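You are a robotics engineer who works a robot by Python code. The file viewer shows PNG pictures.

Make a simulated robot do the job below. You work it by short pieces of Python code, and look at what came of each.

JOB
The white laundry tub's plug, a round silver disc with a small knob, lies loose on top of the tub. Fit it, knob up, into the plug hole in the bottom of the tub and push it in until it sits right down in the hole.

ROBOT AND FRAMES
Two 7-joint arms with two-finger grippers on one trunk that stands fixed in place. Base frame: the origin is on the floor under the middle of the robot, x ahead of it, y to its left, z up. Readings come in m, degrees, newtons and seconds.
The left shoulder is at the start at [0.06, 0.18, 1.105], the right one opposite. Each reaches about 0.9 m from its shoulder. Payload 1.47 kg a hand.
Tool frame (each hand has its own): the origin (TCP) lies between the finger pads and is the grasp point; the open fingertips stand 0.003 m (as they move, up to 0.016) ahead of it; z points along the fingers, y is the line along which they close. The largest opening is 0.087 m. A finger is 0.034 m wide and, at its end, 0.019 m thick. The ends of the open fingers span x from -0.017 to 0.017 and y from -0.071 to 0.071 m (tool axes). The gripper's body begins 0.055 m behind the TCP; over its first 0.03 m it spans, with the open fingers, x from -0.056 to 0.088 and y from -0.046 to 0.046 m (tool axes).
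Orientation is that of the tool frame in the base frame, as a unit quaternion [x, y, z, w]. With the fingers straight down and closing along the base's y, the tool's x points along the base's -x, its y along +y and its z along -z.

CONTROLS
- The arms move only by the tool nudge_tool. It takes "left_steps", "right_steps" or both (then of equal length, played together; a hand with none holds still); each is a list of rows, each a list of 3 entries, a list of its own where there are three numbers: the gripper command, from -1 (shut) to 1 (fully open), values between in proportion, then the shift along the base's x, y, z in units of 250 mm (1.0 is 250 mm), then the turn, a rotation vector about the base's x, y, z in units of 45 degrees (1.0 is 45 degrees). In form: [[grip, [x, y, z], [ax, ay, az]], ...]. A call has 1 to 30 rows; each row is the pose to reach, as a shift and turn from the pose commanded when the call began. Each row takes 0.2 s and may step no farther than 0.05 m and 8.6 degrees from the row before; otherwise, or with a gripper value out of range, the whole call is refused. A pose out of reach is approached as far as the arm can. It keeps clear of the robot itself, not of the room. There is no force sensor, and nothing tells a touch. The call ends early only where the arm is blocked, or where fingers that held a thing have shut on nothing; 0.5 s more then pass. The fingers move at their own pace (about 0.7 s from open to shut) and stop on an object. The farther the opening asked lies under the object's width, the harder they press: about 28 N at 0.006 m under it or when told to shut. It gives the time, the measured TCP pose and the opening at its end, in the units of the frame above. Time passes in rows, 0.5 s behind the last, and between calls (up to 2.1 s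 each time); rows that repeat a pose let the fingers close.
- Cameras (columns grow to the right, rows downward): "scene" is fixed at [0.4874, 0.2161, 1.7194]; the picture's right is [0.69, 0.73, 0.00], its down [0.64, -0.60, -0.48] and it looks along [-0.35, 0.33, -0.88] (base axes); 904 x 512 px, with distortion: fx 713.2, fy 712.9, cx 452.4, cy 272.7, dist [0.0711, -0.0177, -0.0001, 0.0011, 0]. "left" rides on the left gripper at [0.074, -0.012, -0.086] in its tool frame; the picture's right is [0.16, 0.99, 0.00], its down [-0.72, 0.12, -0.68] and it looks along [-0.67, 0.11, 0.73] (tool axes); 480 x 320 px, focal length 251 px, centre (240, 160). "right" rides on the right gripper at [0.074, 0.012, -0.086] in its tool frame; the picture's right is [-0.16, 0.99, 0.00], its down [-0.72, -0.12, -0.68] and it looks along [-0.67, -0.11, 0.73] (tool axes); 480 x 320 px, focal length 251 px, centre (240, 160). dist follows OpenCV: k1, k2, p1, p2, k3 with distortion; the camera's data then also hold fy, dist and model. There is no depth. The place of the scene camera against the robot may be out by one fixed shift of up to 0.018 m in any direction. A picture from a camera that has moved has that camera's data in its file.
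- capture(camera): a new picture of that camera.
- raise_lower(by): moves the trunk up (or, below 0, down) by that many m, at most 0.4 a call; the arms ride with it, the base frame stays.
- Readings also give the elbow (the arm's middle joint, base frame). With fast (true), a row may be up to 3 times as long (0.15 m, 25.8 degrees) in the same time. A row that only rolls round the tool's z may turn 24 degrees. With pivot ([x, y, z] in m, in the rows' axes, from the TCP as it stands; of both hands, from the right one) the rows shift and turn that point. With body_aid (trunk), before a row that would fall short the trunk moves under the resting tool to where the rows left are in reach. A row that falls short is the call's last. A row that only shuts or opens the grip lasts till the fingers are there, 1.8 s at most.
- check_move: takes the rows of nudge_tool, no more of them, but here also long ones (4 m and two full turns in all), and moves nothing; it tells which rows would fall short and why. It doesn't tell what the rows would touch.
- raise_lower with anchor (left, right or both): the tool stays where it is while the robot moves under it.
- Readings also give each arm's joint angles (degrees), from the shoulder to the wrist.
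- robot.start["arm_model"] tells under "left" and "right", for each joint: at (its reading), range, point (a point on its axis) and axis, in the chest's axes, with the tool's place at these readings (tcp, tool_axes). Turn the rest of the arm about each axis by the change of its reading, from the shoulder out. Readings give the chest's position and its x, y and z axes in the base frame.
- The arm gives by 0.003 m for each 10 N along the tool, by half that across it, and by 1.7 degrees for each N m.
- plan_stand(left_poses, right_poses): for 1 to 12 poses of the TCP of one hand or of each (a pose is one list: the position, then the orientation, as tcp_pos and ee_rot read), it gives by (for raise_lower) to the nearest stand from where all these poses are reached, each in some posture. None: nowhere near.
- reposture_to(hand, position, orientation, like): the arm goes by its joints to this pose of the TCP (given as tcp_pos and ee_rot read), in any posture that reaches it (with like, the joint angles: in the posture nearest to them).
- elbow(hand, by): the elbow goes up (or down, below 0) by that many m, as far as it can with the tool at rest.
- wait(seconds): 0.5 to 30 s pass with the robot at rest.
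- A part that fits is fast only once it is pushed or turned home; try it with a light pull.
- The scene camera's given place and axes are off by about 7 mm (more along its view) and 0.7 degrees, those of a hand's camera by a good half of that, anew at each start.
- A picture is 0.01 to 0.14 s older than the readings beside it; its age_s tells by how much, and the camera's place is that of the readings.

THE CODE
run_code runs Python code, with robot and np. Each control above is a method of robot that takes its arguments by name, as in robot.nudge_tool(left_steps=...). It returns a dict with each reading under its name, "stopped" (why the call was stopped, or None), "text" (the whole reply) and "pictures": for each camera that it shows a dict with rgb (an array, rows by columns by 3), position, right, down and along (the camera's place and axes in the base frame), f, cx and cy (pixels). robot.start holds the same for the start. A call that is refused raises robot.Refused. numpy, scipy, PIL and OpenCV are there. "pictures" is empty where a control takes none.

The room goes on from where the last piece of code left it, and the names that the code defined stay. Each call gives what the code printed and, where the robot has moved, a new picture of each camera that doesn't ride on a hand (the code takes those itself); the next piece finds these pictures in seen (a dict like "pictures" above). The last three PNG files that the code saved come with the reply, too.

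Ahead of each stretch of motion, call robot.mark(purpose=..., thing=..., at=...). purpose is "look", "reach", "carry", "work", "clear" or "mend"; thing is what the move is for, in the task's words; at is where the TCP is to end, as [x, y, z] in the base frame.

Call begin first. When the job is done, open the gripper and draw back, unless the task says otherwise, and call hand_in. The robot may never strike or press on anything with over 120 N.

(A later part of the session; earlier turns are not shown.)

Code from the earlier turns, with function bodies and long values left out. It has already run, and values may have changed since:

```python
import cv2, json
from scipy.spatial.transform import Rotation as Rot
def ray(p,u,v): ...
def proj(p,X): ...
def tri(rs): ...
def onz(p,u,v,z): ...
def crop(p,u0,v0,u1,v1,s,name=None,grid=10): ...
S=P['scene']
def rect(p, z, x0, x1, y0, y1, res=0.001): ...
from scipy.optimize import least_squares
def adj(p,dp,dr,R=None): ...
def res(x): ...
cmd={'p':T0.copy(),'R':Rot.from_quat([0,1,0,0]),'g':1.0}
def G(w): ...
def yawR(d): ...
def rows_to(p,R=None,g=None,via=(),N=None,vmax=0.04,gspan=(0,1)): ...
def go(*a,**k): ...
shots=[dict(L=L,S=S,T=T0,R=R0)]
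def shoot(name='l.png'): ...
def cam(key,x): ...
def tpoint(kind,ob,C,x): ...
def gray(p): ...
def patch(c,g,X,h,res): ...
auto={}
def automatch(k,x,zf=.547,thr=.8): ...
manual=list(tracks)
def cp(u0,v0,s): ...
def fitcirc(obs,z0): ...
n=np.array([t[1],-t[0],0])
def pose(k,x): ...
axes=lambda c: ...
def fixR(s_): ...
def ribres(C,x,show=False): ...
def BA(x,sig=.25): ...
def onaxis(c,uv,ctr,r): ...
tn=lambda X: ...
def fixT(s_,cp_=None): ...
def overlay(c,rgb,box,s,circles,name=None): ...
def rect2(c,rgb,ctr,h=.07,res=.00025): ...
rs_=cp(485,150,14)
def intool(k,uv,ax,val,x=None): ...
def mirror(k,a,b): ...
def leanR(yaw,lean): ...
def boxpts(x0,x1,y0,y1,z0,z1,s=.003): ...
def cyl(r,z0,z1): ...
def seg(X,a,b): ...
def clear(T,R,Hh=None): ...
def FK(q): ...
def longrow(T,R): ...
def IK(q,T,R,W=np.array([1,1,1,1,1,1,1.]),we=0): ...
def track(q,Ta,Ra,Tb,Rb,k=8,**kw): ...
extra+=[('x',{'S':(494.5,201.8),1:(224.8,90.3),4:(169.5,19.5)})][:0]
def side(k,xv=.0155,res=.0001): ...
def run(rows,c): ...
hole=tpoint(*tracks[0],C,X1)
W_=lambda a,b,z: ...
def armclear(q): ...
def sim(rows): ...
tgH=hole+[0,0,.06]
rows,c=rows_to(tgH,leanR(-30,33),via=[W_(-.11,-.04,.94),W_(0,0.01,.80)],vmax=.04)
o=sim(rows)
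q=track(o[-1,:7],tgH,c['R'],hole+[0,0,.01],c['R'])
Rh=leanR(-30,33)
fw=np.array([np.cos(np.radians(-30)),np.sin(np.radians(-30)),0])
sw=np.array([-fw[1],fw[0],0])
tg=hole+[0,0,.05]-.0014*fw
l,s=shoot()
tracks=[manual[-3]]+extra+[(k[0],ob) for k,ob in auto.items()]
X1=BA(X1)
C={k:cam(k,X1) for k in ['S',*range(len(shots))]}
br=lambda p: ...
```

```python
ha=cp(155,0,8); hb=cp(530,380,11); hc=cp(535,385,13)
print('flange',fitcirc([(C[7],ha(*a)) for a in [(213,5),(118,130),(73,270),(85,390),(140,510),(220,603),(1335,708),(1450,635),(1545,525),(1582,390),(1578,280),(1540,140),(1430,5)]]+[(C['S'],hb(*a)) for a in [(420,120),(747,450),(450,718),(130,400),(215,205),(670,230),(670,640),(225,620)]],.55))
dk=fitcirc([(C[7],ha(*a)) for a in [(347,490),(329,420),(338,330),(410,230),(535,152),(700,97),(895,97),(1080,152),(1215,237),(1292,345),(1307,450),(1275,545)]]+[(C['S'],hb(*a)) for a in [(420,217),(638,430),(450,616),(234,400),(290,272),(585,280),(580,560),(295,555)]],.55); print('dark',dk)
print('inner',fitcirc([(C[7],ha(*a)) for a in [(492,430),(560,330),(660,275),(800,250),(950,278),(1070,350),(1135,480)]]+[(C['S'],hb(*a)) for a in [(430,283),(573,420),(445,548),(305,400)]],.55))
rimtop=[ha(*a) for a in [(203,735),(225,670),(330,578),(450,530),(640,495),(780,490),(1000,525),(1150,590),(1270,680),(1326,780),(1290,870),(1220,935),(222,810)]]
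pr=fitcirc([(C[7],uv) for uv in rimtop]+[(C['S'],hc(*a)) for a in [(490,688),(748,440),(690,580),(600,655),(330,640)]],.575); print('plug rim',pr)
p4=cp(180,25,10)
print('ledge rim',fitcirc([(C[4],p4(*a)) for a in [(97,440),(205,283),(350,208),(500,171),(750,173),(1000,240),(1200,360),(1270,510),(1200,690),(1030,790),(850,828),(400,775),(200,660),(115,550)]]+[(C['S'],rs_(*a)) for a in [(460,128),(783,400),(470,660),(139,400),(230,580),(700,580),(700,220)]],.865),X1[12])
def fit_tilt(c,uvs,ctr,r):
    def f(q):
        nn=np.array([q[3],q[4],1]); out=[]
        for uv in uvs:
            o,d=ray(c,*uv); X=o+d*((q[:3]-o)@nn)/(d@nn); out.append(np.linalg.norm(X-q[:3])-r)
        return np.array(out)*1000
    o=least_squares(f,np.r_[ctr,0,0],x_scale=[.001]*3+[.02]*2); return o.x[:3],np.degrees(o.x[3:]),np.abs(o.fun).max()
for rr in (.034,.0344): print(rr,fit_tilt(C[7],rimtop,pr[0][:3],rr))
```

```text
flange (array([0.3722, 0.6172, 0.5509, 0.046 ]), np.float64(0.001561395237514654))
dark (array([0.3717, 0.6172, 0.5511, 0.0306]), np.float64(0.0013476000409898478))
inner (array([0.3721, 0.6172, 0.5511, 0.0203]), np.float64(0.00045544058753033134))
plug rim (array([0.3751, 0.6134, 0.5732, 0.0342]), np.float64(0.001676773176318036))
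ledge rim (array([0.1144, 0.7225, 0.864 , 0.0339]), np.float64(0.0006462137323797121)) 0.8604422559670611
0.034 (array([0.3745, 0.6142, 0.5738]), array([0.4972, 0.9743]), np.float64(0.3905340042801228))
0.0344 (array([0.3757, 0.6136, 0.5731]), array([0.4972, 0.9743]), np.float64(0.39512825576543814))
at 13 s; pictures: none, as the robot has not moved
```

```python
def c2(c,uvs,z):
    pts=np.array([onz(c,*uv,z)[:2] for uv in uvs]); o=least_squares(lambda q:np.linalg.norm(pts-q[:2],axis=1)-q[2],np.r_[.372,.617,.03])
    d=np.r_[o.x[:2]-[.372,.6172],0]; return np.round([d@fw*1000,d@sw*1000,o.x[2]*1000],1),(o.fun*1000).round(1)
fl7=[ha(*a) for a in [(213,5),(118,130),(73,270),(85,390),(140,510),(220,603),(1335,708),(1450,635),(1545,525),(1582,390),(1578,280),(1540,140),(1430,5)]]
dk7=[ha(*a) for a in [(347,490),(329,420),(338,330),(410,230),(535,152),(700,97),(895,97),(1080,152),(1215,237),(1292,345),(1307,450),(1275,545)]]
for z in (.551,.552,.553):
    print(z,'flange hand',c2(C[7],fl7,z)); print(z,'dark hand',c2(C[7],dk7,z))
print('flange scene',c2(C['S'],[hb(*a) for a in [(420,120),(747,450),(450,718),(130,400),(215,205),(670,250),(670,640),(225,620)]],.551))
print('dark scene',c2(C['S'],[hb(*a) for a in [(420,217),(638,430),(450,616),(234,400),(290,272),(585,280),(580,560),(295,555)]],.551))
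for z in (.573,.574,.575): print(z,'plug hand',c2(C[7],rimtop,z))
print('plug scene',c2(C['S'],[hc(*a) for a in [(490,688),(748,440),(690,580),(600,655),(330,640)]],.574))
kx=onz(C['S'],*hc(500,340),.594)-[.372,.6172,0]; print('knob scene',kx@fw,kx@sw)
overlay(C['S'],s['rgb'],(535,385,605,450),13,[((.3745,.6142,.5738),.034),((.3745,.6142,.577),.027),((.3745,.6142,.594),.0097),((.372,.6172,.551),.046)],'a.png')
overlay(C['S'],S['rgb'],(535,385,605,450),13,[((.372,.6172,.551),r_) for r_ in (.046,.0306,.0203)],'b.png')
```

```text
0.551 flange hand (array([ 0.1, -0. , 45.9]), array([-0.1, -0.1,  0.1,  0.1,  0.1, -0.1, -0.5,  0.4,  0.5, -0.3, -0.5,
        0.1,  0.2]))
0.551 dark hand (array([-0. , -0.1, 30.7]), array([ 0. ,  0. ,  0.2, -0.1, -0.4,  0.2,  0.2, -0.1,  0. ,  0. , -0. ,
       -0. ]))
0.552 flange hand (array([-1.3, -0.2, 45.3]), array([-0.1, -0.1,  0.1,  0.1,  0.1, -0.1, -0.5,  0.4,  0.5, -0.3, -0.5,
        0.1,  0.2]))
0.552 dark hand (array([-1.4, -0.3, 30.3]), array([ 0. ,  0. ,  0.2, -0.1, -0.3,  0.2,  0.2, -0.1,  0. ,  0. , -0. ,
       -0. ]))
0.553 flange hand (array([-2.6, -0.4, 44.8]), array([-0.1, -0.1,  0.1,  0.1,  0.1, -0.1, -0.5,  0.4,  0.5, -0.3, -0.4,
        0.1,  0.2]))
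0.553 dark hand (array([-2.7, -0.5, 29.9]), array([ 0. ,  0. ,  0.2, -0.1, -0.3,  0.2,  0.2, -0.1,  0. ,  0. , -0. ,
       -0. ]))
flange scene (array([ 0.3,  0. , 46. ]), array([ 0.6,  0.1, -0.4,  0.2, -0.7, -0.3,  0.1,  0.3]))
dark scene (array([-0.3, -0.1, 30.6]), array([-0.1, -0.5,  0.3, -0.3, -0.8,  1.3, -1. ,  1. ]))
0.573 plug hand (array([ 5. , -1.3, 34.3]), array([ 0.3, -0.1, -0.5, -0.6, -0.2,  0.2,  0.4,  0.1,  0.1,  0.6, -0.2,
       -0.6,  0.5]))
0.574 plug hand (array([ 3.1, -1.5, 33.7]), array([ 0.3, -0.1, -0.5, -0.6, -0.2,  0.2,  0.4,  0.1,  0.1,  0.6, -0.2,
       -0.6,  0.5]))
0.575 plug hand (array([ 1.2, -1.8, 33.2]), array([ 0.3, -0.1, -0.5, -0.5, -0.2,  0.2,  0.4,  0.1,  0.1,  0.6, -0.2,
       -0.6,  0.5]))
plug scene (array([ 2.6, -4. , 36.1]), array([ 0.7,  0.3, -0.5, -0.2, -0.3]))
knob scene 0.002526051352342948 -0.001271350880109438
at 13 s; pictures: a.png, b.png
```

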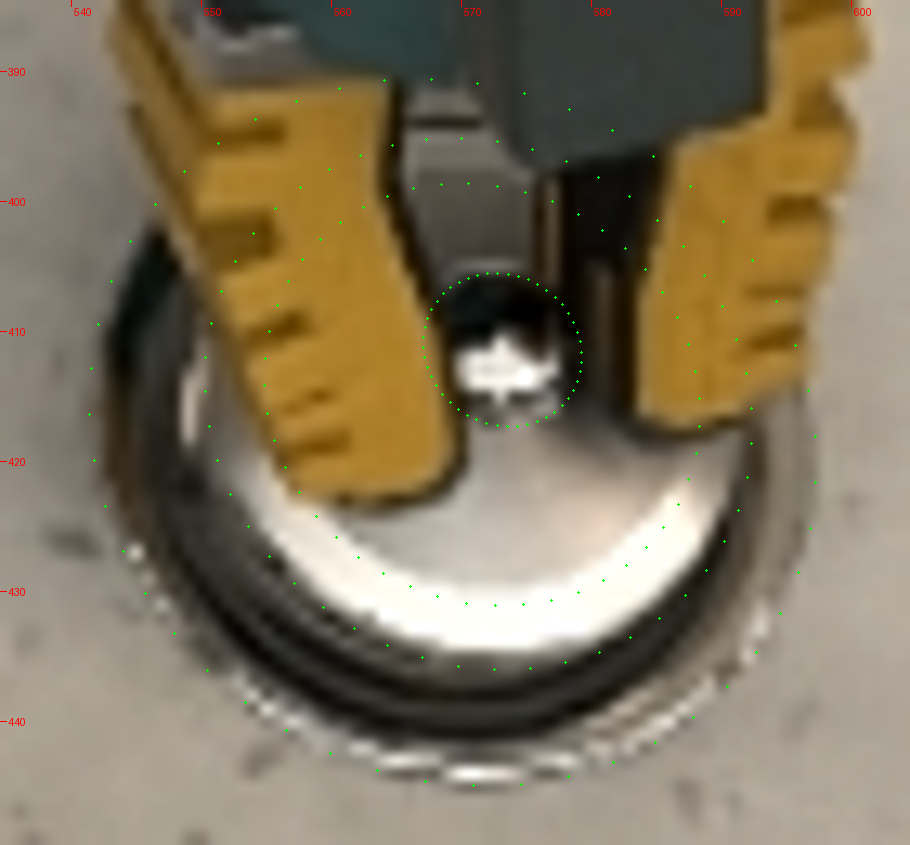

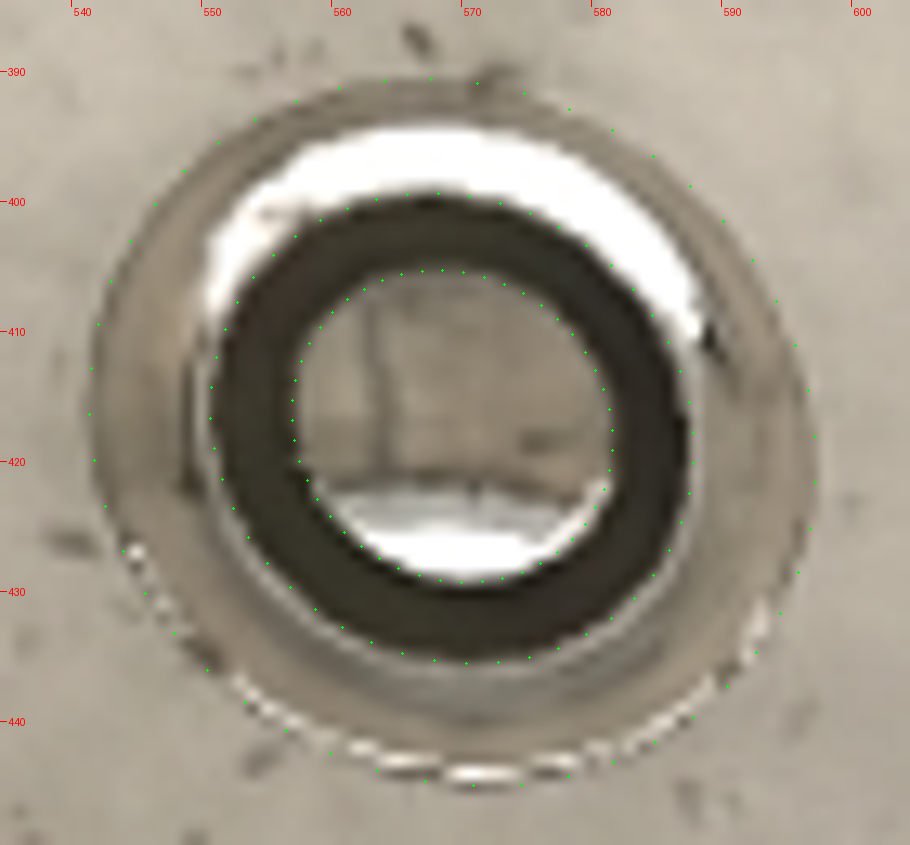

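```python
tg=cmd['p']-.0032*fw+.0014*sw-[0,0,.019]
robot.mark(purpose='carry',thing='plug',at=[float(v) for v in tg])
r=go(tg,via=[tg+[0,0,.014],tg+[0,0,.008]],N=5)
l,s=shoot(); fixR(shots[-1]); fixT(shots[-1]); crop(s,535,385,605,450,13,'b.png'); crop(br(l),140,20,370,150,8,'a.png')
```

```text
stopped: None | cmd [0.3697 0.6197 0.5816] {'time_s': 14.6, 'left_tcp_pos': [0.3713, 0.6184, 0.5811], 'left_ee_rot': [0.246, 0.927, -0.074, 0.274], 'left_opening': 0.007, 'left_joint angles': [71.0, 77.0, 3.2, 58.8, 37.9, 38.8, -134.3], 'left_elbow': [0.1779, 0.5189, 1.0278], "left joints allow a turn about the tool's z of": [80.0, -320.0], 'chest position': [0.0298, 0.0007, 1.1013]}
shot 8
[[0.3713 0.6184 0.5811]
 [0.3707 0.6187 0.5816]]
at 15 s; pictures: scene, l.png, b.png, a.png
```

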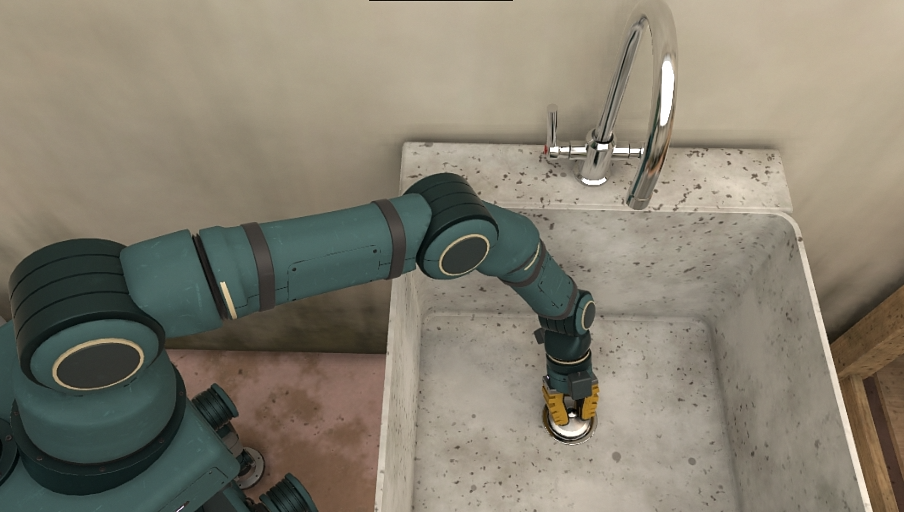

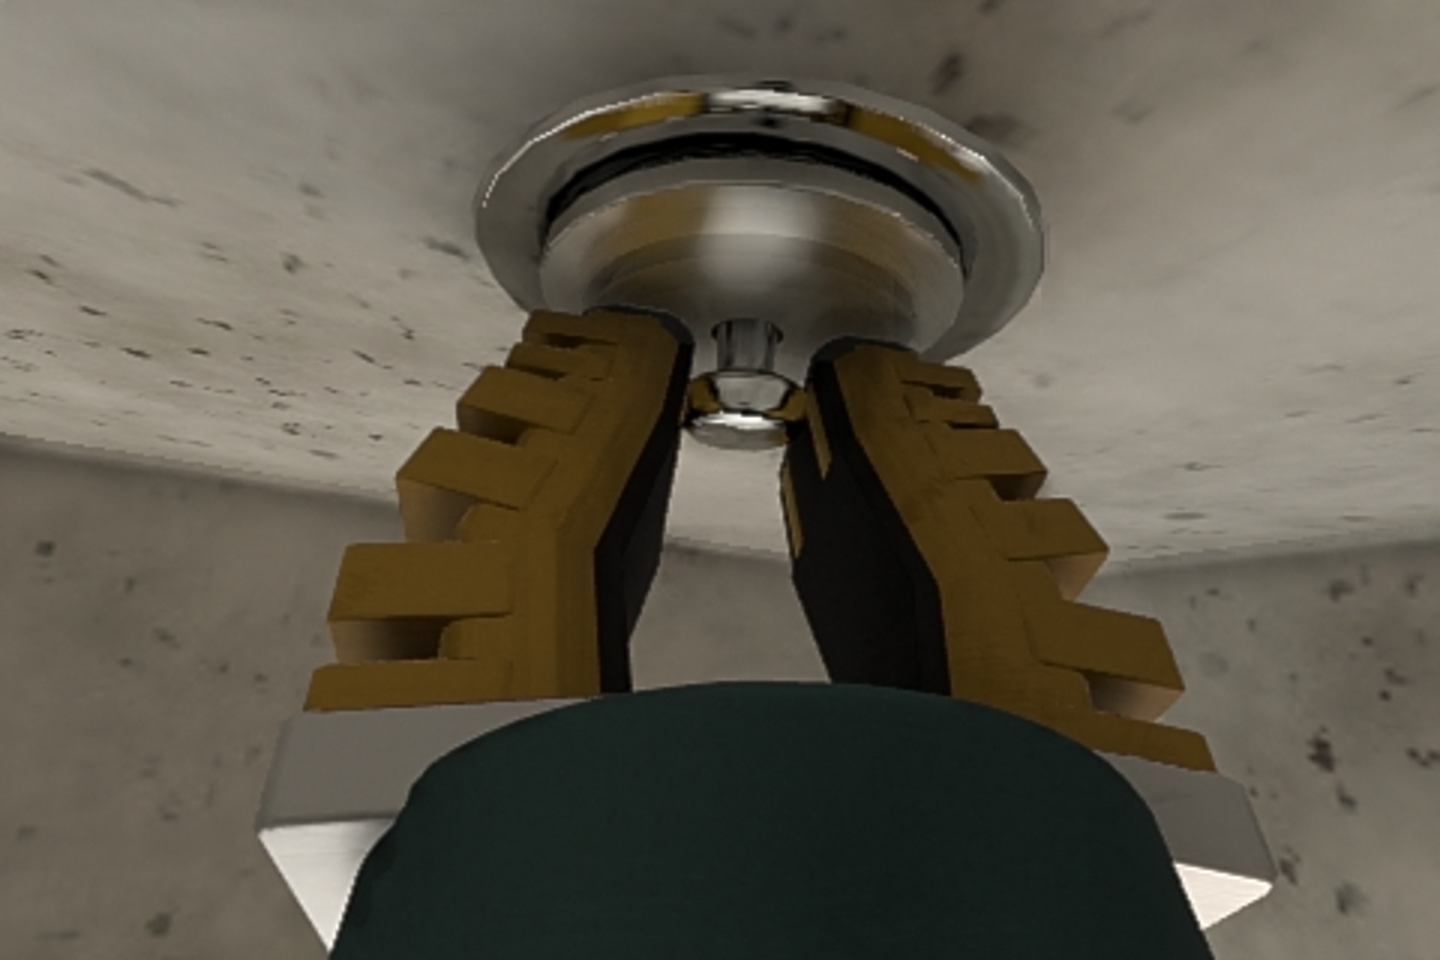

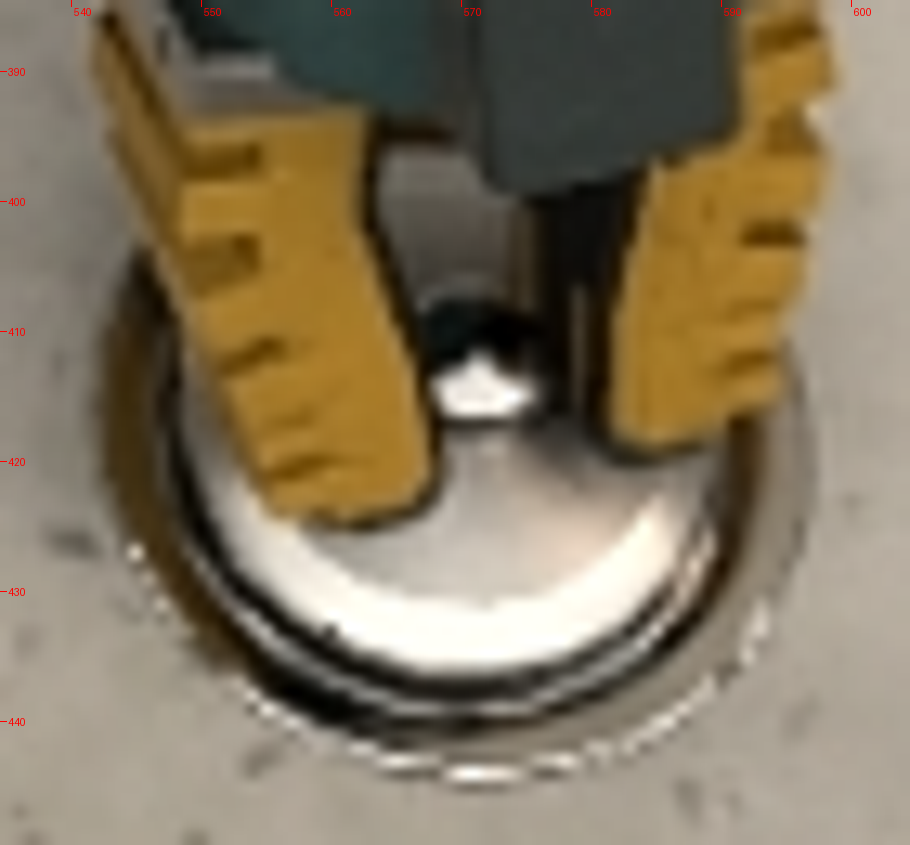

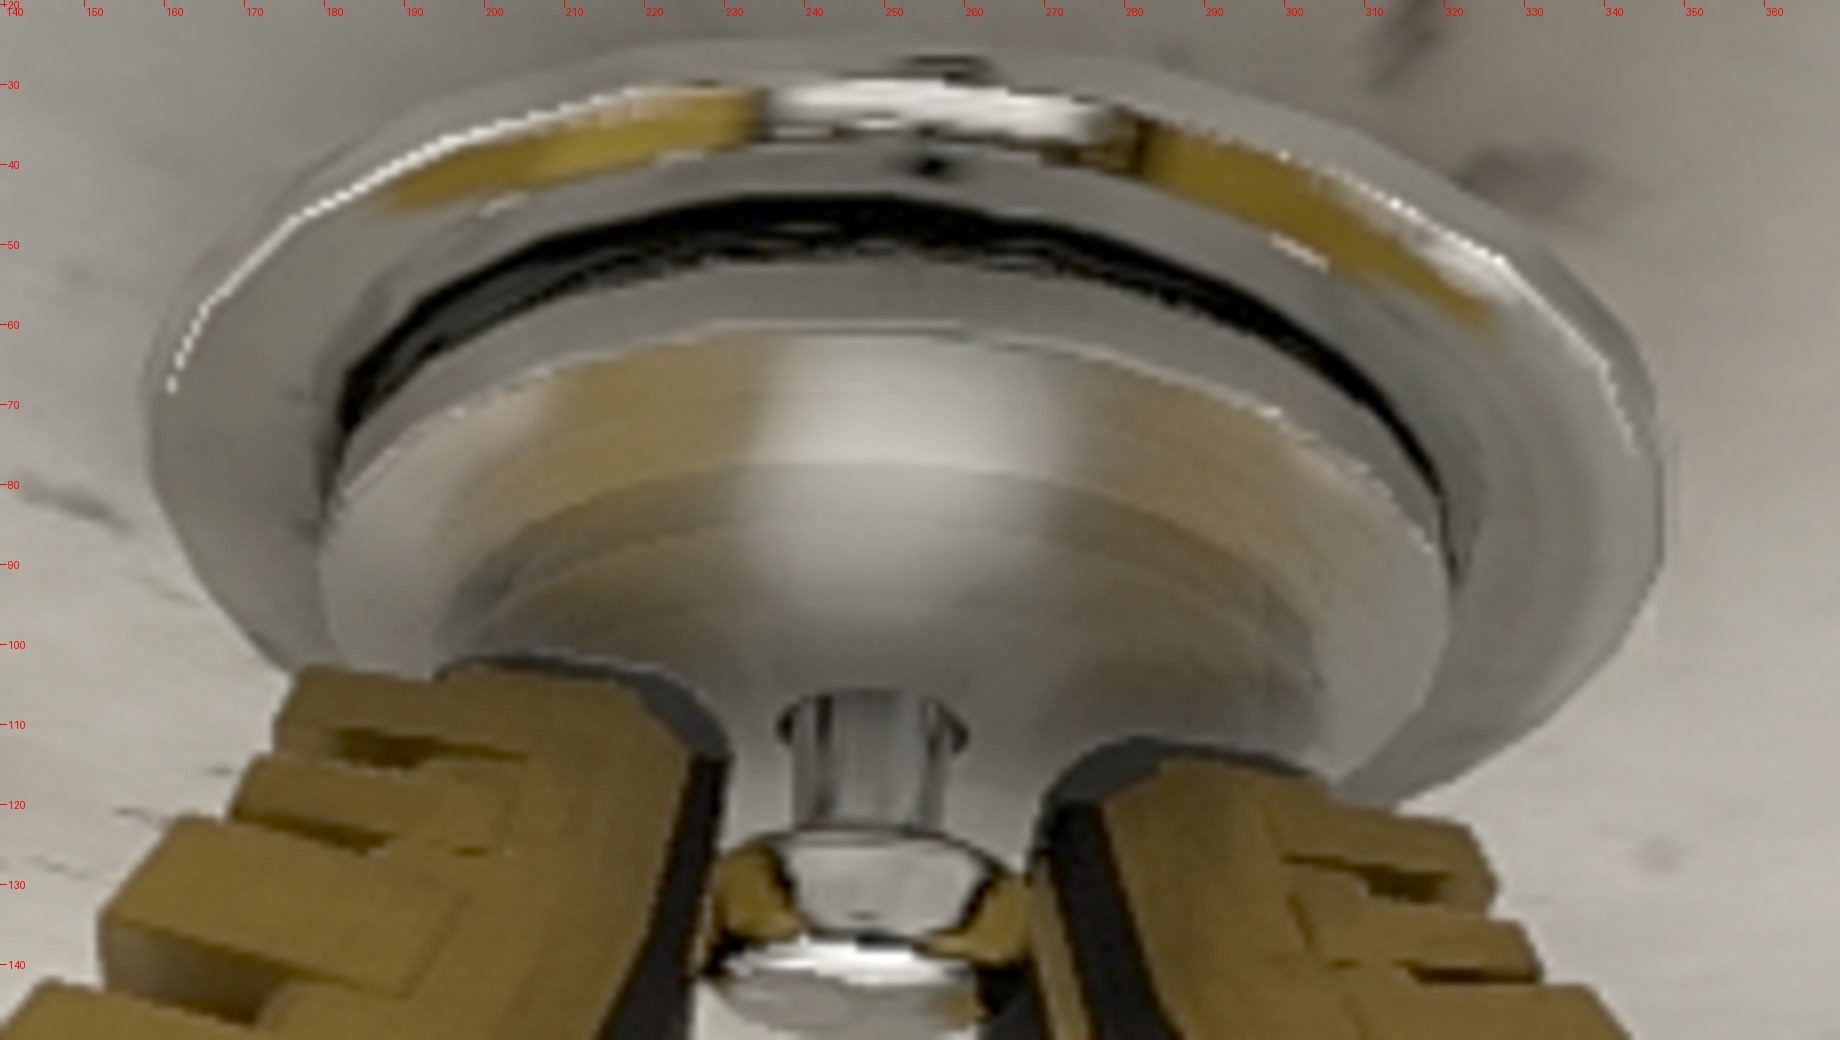

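```python
FL={k:tpoint(k[0],ob,C,X1) for k,ob in auto.items() if k[0]=='f' and 7 in ob}
g7=gray(shots[7]['L'])
sp7=[(50,24),(110,25),(103,55),(154,47),(21,61),(37,76),(78,81),(126,93),(141,83),(166,97),(141,104),(93,104),(14,86),(349,98),(368,91),(400,133),(395,154),(468,96),(111,134),(101,124)]
def locate(k):
    "camera pose of shot k from floor speckles, against shot 7"
    x=np.r_[X1,np.zeros(max(0,14+6*len(shots)-len(X1)))]; c=cam(k,x); g=gray(c)
    for it in range(2):
        ob=[]
        for uv in sp7:
            X=onz(C[7],*uv,.5503); a=patch(C[7],g7,X,14,.0006); b=patch(c,g,X,24,.0006)
            if a is None or b is None: continue
            m=cv2.matchTemplate(cv2.GaussianBlur(b,(0,0),1),cv2.GaussianBlur(a,(0,0),1),cv2.TM_CCOEFF_NORMED); i,j=np.unravel_index(m.argmax(),m.shape)
            if m[i,j]<.8 or min(i,j)==0 or max(i,j)==20: continue
            dj=.5*(m[i,j-1]-m[i,j+1])/(m[i,j-1]-2*m[i,j]+m[i,j+1]); di=.5*(m[i-1,j]-m[i+1,j])/(m[i-1,j]-2*m[i,j]+m[i+1,j])
            ob.append((X,proj(c,X+np.array([j+dj-10,i+di-10,0])*.0006)[0]))
        o=least_squares(lambda q:np.r_[np.concatenate([(proj(adj(c,q[:3],q[3:]),X)[0]-uv)/.2 for X,uv in ob]),q[3:]/.003],np.zeros(6),x_scale=.001,loss='soft_l1')
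        c=adj(c,o.x[:3],o.x[3:])
    print('shot',k,len(ob),'pts, rms',(np.sqrt(np.mean(o.fun**2))*.2).round(2),'cam moved (fw,sw,z) mm',(np.array([fw,sw,[0,0,1]])@(c['position']-C[7]['position'])*1000).round(1),'rot',Rot.from_matrix(axes(c)@axes(C[7]).T).as_rotvec(degrees=True).round(2)); return c
c8=locate(8); ia=cp(140,20,8)
rim8=[ia(*a) for a in [(322,570),(345,495),(460,411),(550,372),(740,331),(900,330),(1130,362),(1272,412),(1365,472),(1430,547),(1449,620),(1410,715),(1345,775),(335,640)]]
def plugpose(c,uvs):
    p,tl,e=fit_tilt(c,uvs,np.array([.372,.617,.555]),.0339); d=p-[.372,.6172,.5503]; print('plug fw,sw,rim height mm',np.round([d@fw*1000,d@sw*1000,d[2]*1000],1),'tilt',tl.round(1),'res',round(e,2))
plugpose(c8,rim8); plugpose(c8,rimtop)
print(c2(c8,[ia(*a) for a in [(143,410),(195,275),(320,165),(480,90),(680,45),(900,40),(1130,65),(1350,135),(1520,240),(1635,370),(1664,550),(1610,660),(1480,765),(190,580),(270,665)]],.551))
```

```text
shot 8 14 pts, rms 0.11 cam moved (fw,sw,z) mm [ -2.6   0.5 -18.3] rot [-0.03 -0.06  0.04]
plug fw,sw,rim height mm [-0.6 -0.8  6. ] tilt [0.8 1.3] res 0.31
plug fw,sw,rim height mm [ 0.8 -0.8  5.5] tilt [0.4 1. ] res 0.39
(array([ 0.1, -0.4, 45.7]), array([-0.4, -0.3, -0.2,  0.1,  0.3,  0.1,  0.3,  0.2, -0.1, -0.3, -0.3,
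       -0. ,  0.2,  0.1,  0.2]))
at 15 s; pictures: none, as the robot has not moved
```

```python
Pm=cmd['p'].copy()
tg=Pm+.0012*fw+.0007*sw-[0,0,.009]
robot.mark(purpose='work',thing='plug',at=[float(v) for v in tg])
r=go(tg,N=4)
l,s=shoot(); fixR(shots[-1]); fixT(shots[-1]); crop(s,535,385,605,450,13,'b.png'); crop(br(l),140,20,370,150,8,'a.png'); c9=locate(9)
```

```text
stopped: None | cmd [0.3711 0.6197 0.5726] {'time_s': 15.7, 'left_tcp_pos': [0.3706, 0.6183, 0.5775], 'left_ee_rot': [0.246, 0.926, -0.075, 0.277], 'left_opening': 0.0134, 'left_joint angles': [71.0, 77.9, 3.1, 57.4, 37.8, 39.5, -134.0], 'left_elbow': [0.1802, 0.5175, 1.0218], "left joints allow a turn about the tool's z of": [80.0, -310.0], 'chest position': [0.0293, -0.0007, 1.1022]}
shot 9
[[0.3706 0.6183 0.5775]
 [0.3707 0.618  0.5782]]
shot 9 13 pts, rms 0.12 cam moved (fw,sw,z) mm [ -1.8   0.9 -21.6] rot [-0.13 -0.26  0.02]
at 16 s; pictures: scene, l.png, b.png, a.png
```

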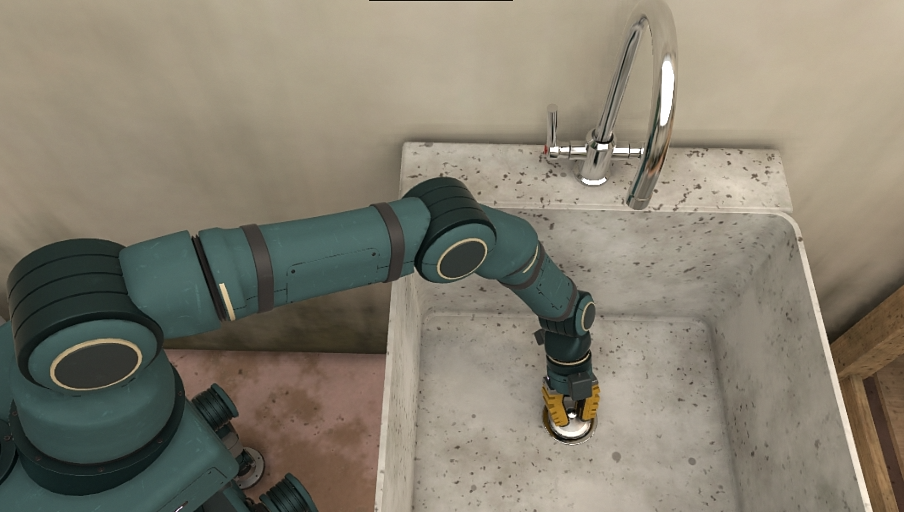

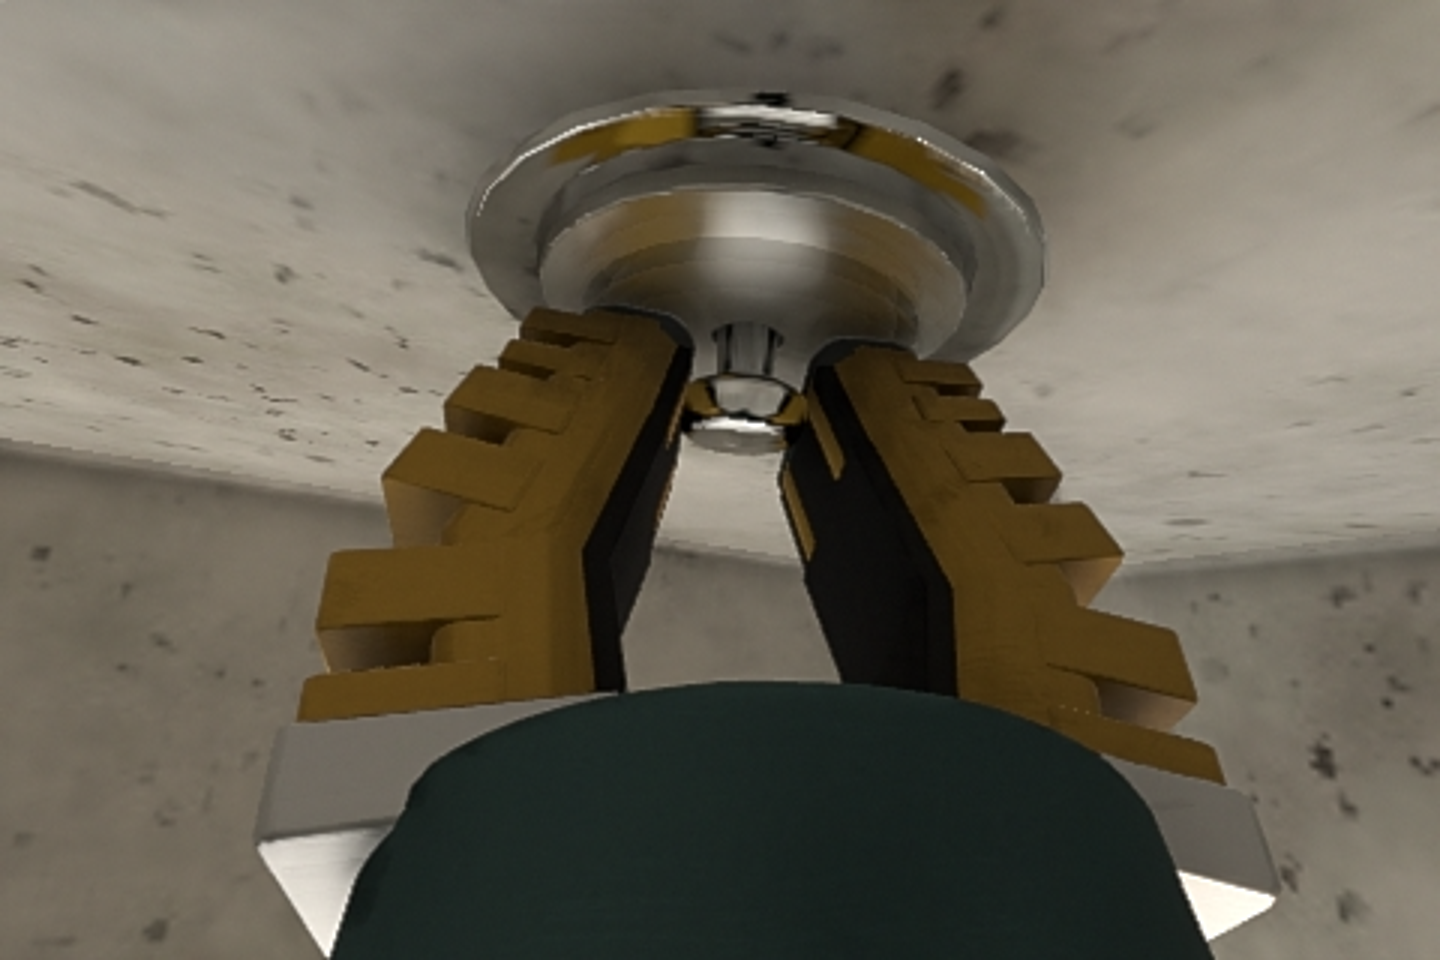

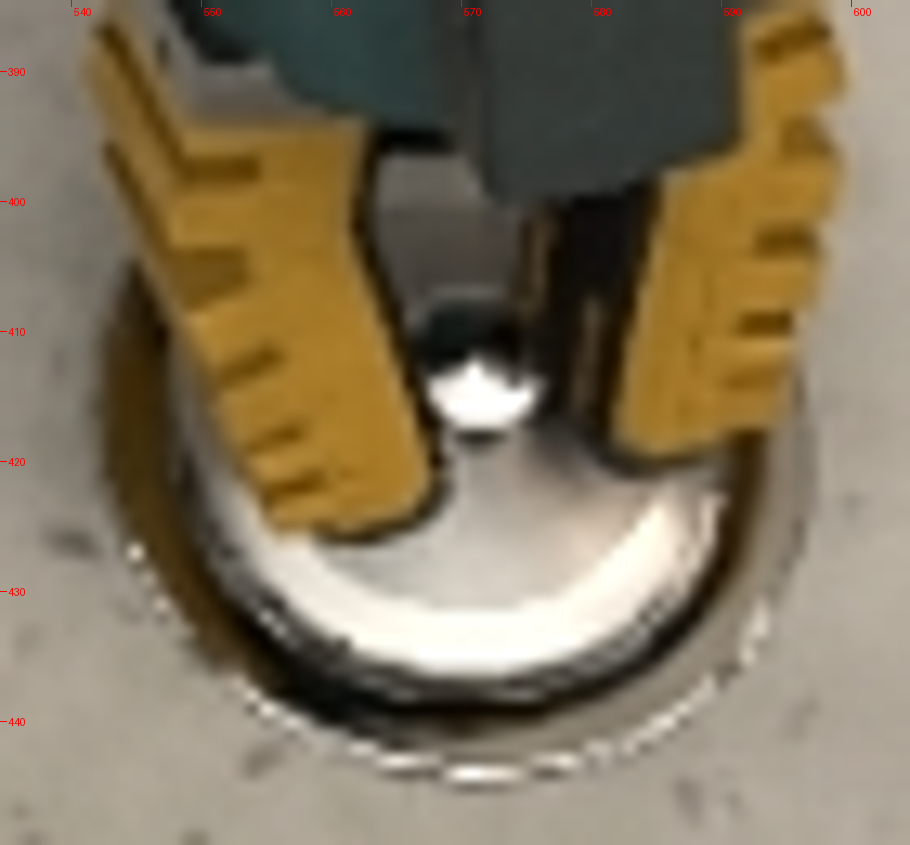

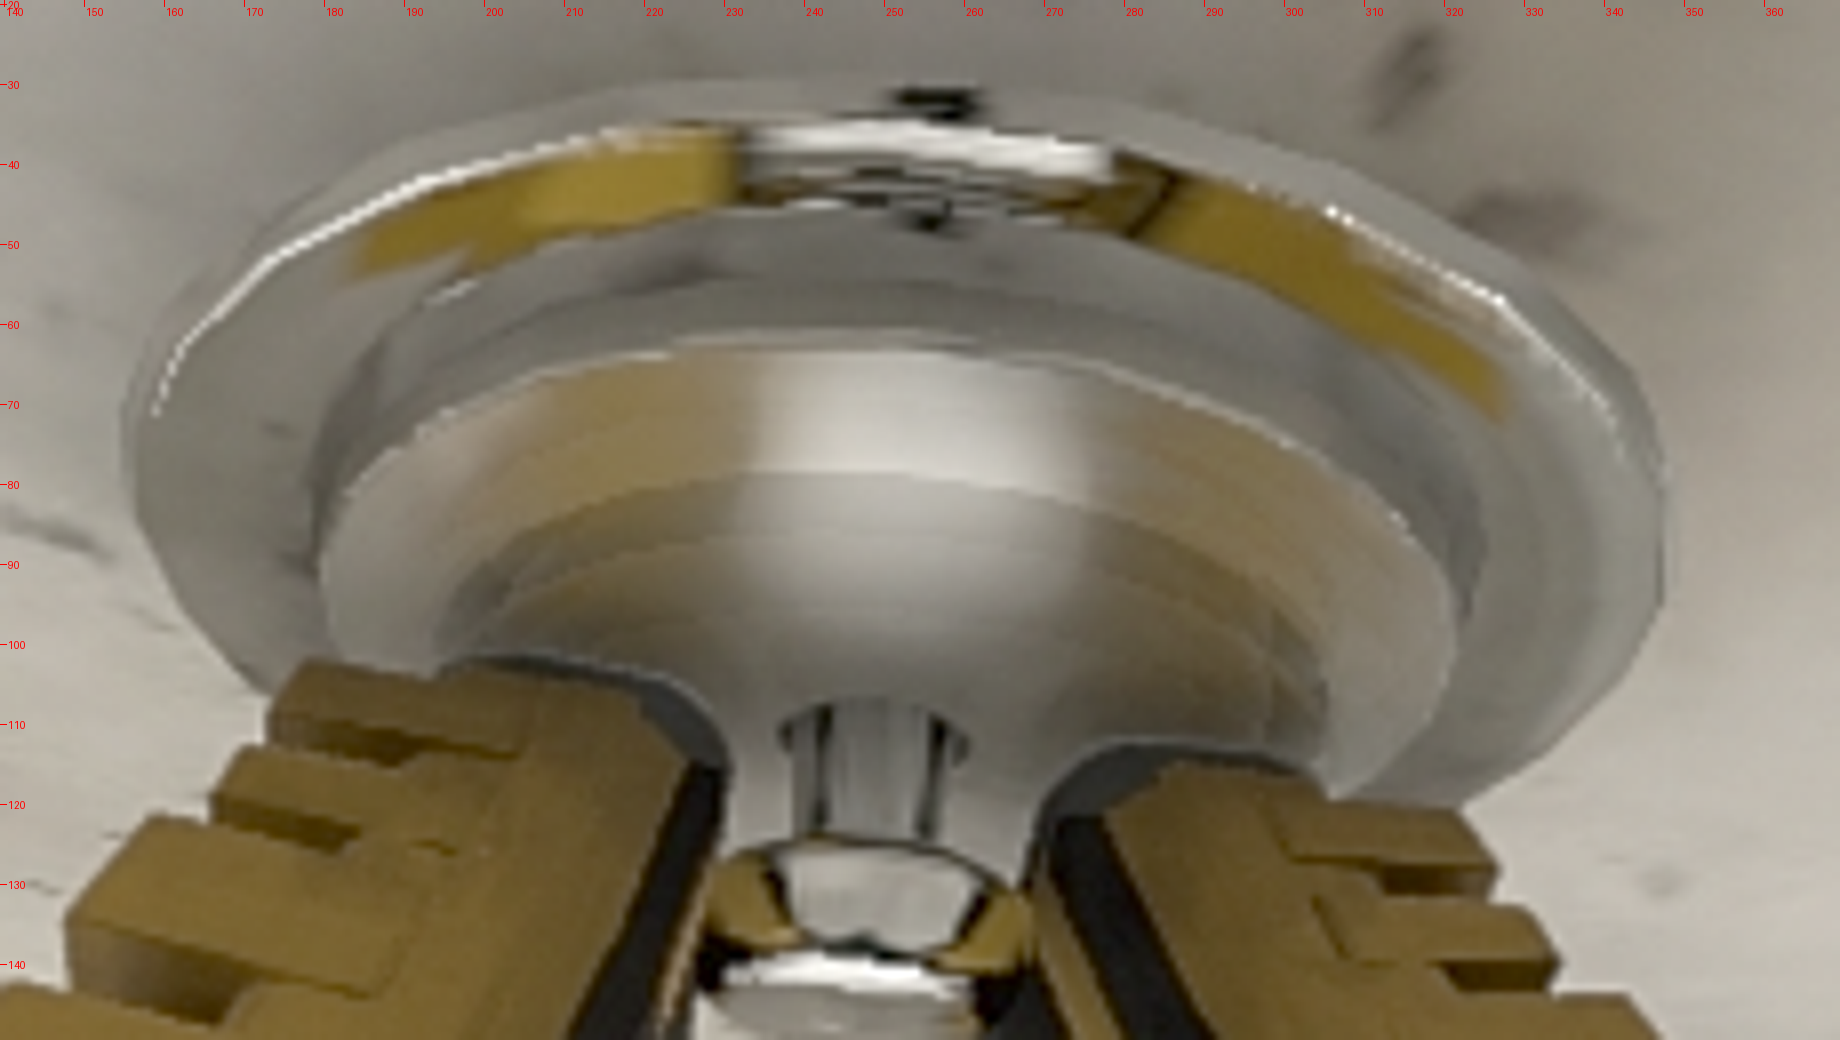

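```python
rim9=[ia(*a) for a in [(322,580),(345,497),(440,420),(540,378),(680,350),(880,341),(1090,364),(1290,440),(1405,523),(1450,600),(1452,670),(1410,735),(1345,790),(335,640)]]
plugpose(c9,rim9)
for z in (.5535,.554,.5545): print(z,c2(c9,rim9,z)[0])
```

```text
plug fw,sw,rim height mm [-0.2 -0.4  3.9] tilt [0.7 0.1] res 0.24
0.5535 [ 1.5 -0.2 34.2]
0.554 [ 0.6 -0.3 33.9]
0.5545 [-0.4 -0.4 33.7]
at 16 s; pictures: none, as the robot has not moved
```

```python
tg=cmd['p']+.0008*fw-[0,0,.004]
robot.mark(purpose='work',thing='plug',at=[float(v) for v in tg])
r=go(tg,N=2)
l,s=shoot(); fixR(shots[-1]); fixT(shots[-1]); crop(br(l),140,20,370,150,8,'a.png'); c10=locate(10)
tg=Pm-.0003*fw+.0005*sw+[0,0,.0003]
robot.mark(purpose='work',thing='plug',at=[float(v) for v in tg])
r=go(tg,N=4)
l,s=shoot(); fixR(shots[-1]); fixT(shots[-1]); crop(br(l),140,20,370,150,8,'b.png'); c11=locate(11)
```

```text
stopped: None | cmd [0.3717 0.6193 0.5686] {'time_s': 16.4, 'left_tcp_pos': [0.3717, 0.6191, 0.5772], 'left_ee_rot': [0.246, 0.926, -0.075, 0.277], 'left_opening': 0.0177, 'left_joint angles': [70.9, 78.3, 3.1, 56.8, 37.7, 39.7, -133.7], 'left_elbow': [0.1798, 0.5175, 1.0196], "left joints allow a turn about the tool's z of": [80.0, -310.0], 'chest position': [0.0294, -0.0021, 1.1023]}
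shot 10
[[0.3717 0.6191 0.5772]
 [0.3722 0.6186 0.5779]]
shot 10 12 pts, rms 0.08 cam moved (fw,sw,z) mm [ -1.3   1.6 -22.6] rot [-0.21 -0.26 -0.02]
stopped: None | cmd [0.3697 0.6203 0.5819] {'time_s': 17.6, 'left_tcp_pos': [0.3691, 0.62, 0.5828], 'left_ee_rot': [0.246, 0.927, -0.073, 0.274], 'left_opening': 0.0068, 'left_joint angles': [71.1, 76.9, 3.3, 58.6, 37.6, 39.1, -134.0], 'left_elbow': [0.1787, 0.5198, 1.0271], "left joints allow a turn about the tool's z of": [80.0, -320.0], 'chest position': [0.031, 0.0008, 1.1005]}
shot 11
[[0.3691 0.62   0.5828]
 [0.3697 0.6202 0.5829]]
shot 11 14 pts, rms 0.09 cam moved (fw,sw,z) mm [ -4.1   2.1 -18. ] rot [ 0.   -0.01  0.04]
at 18 s; pictures: scene, a.png, l.png, b.png
```

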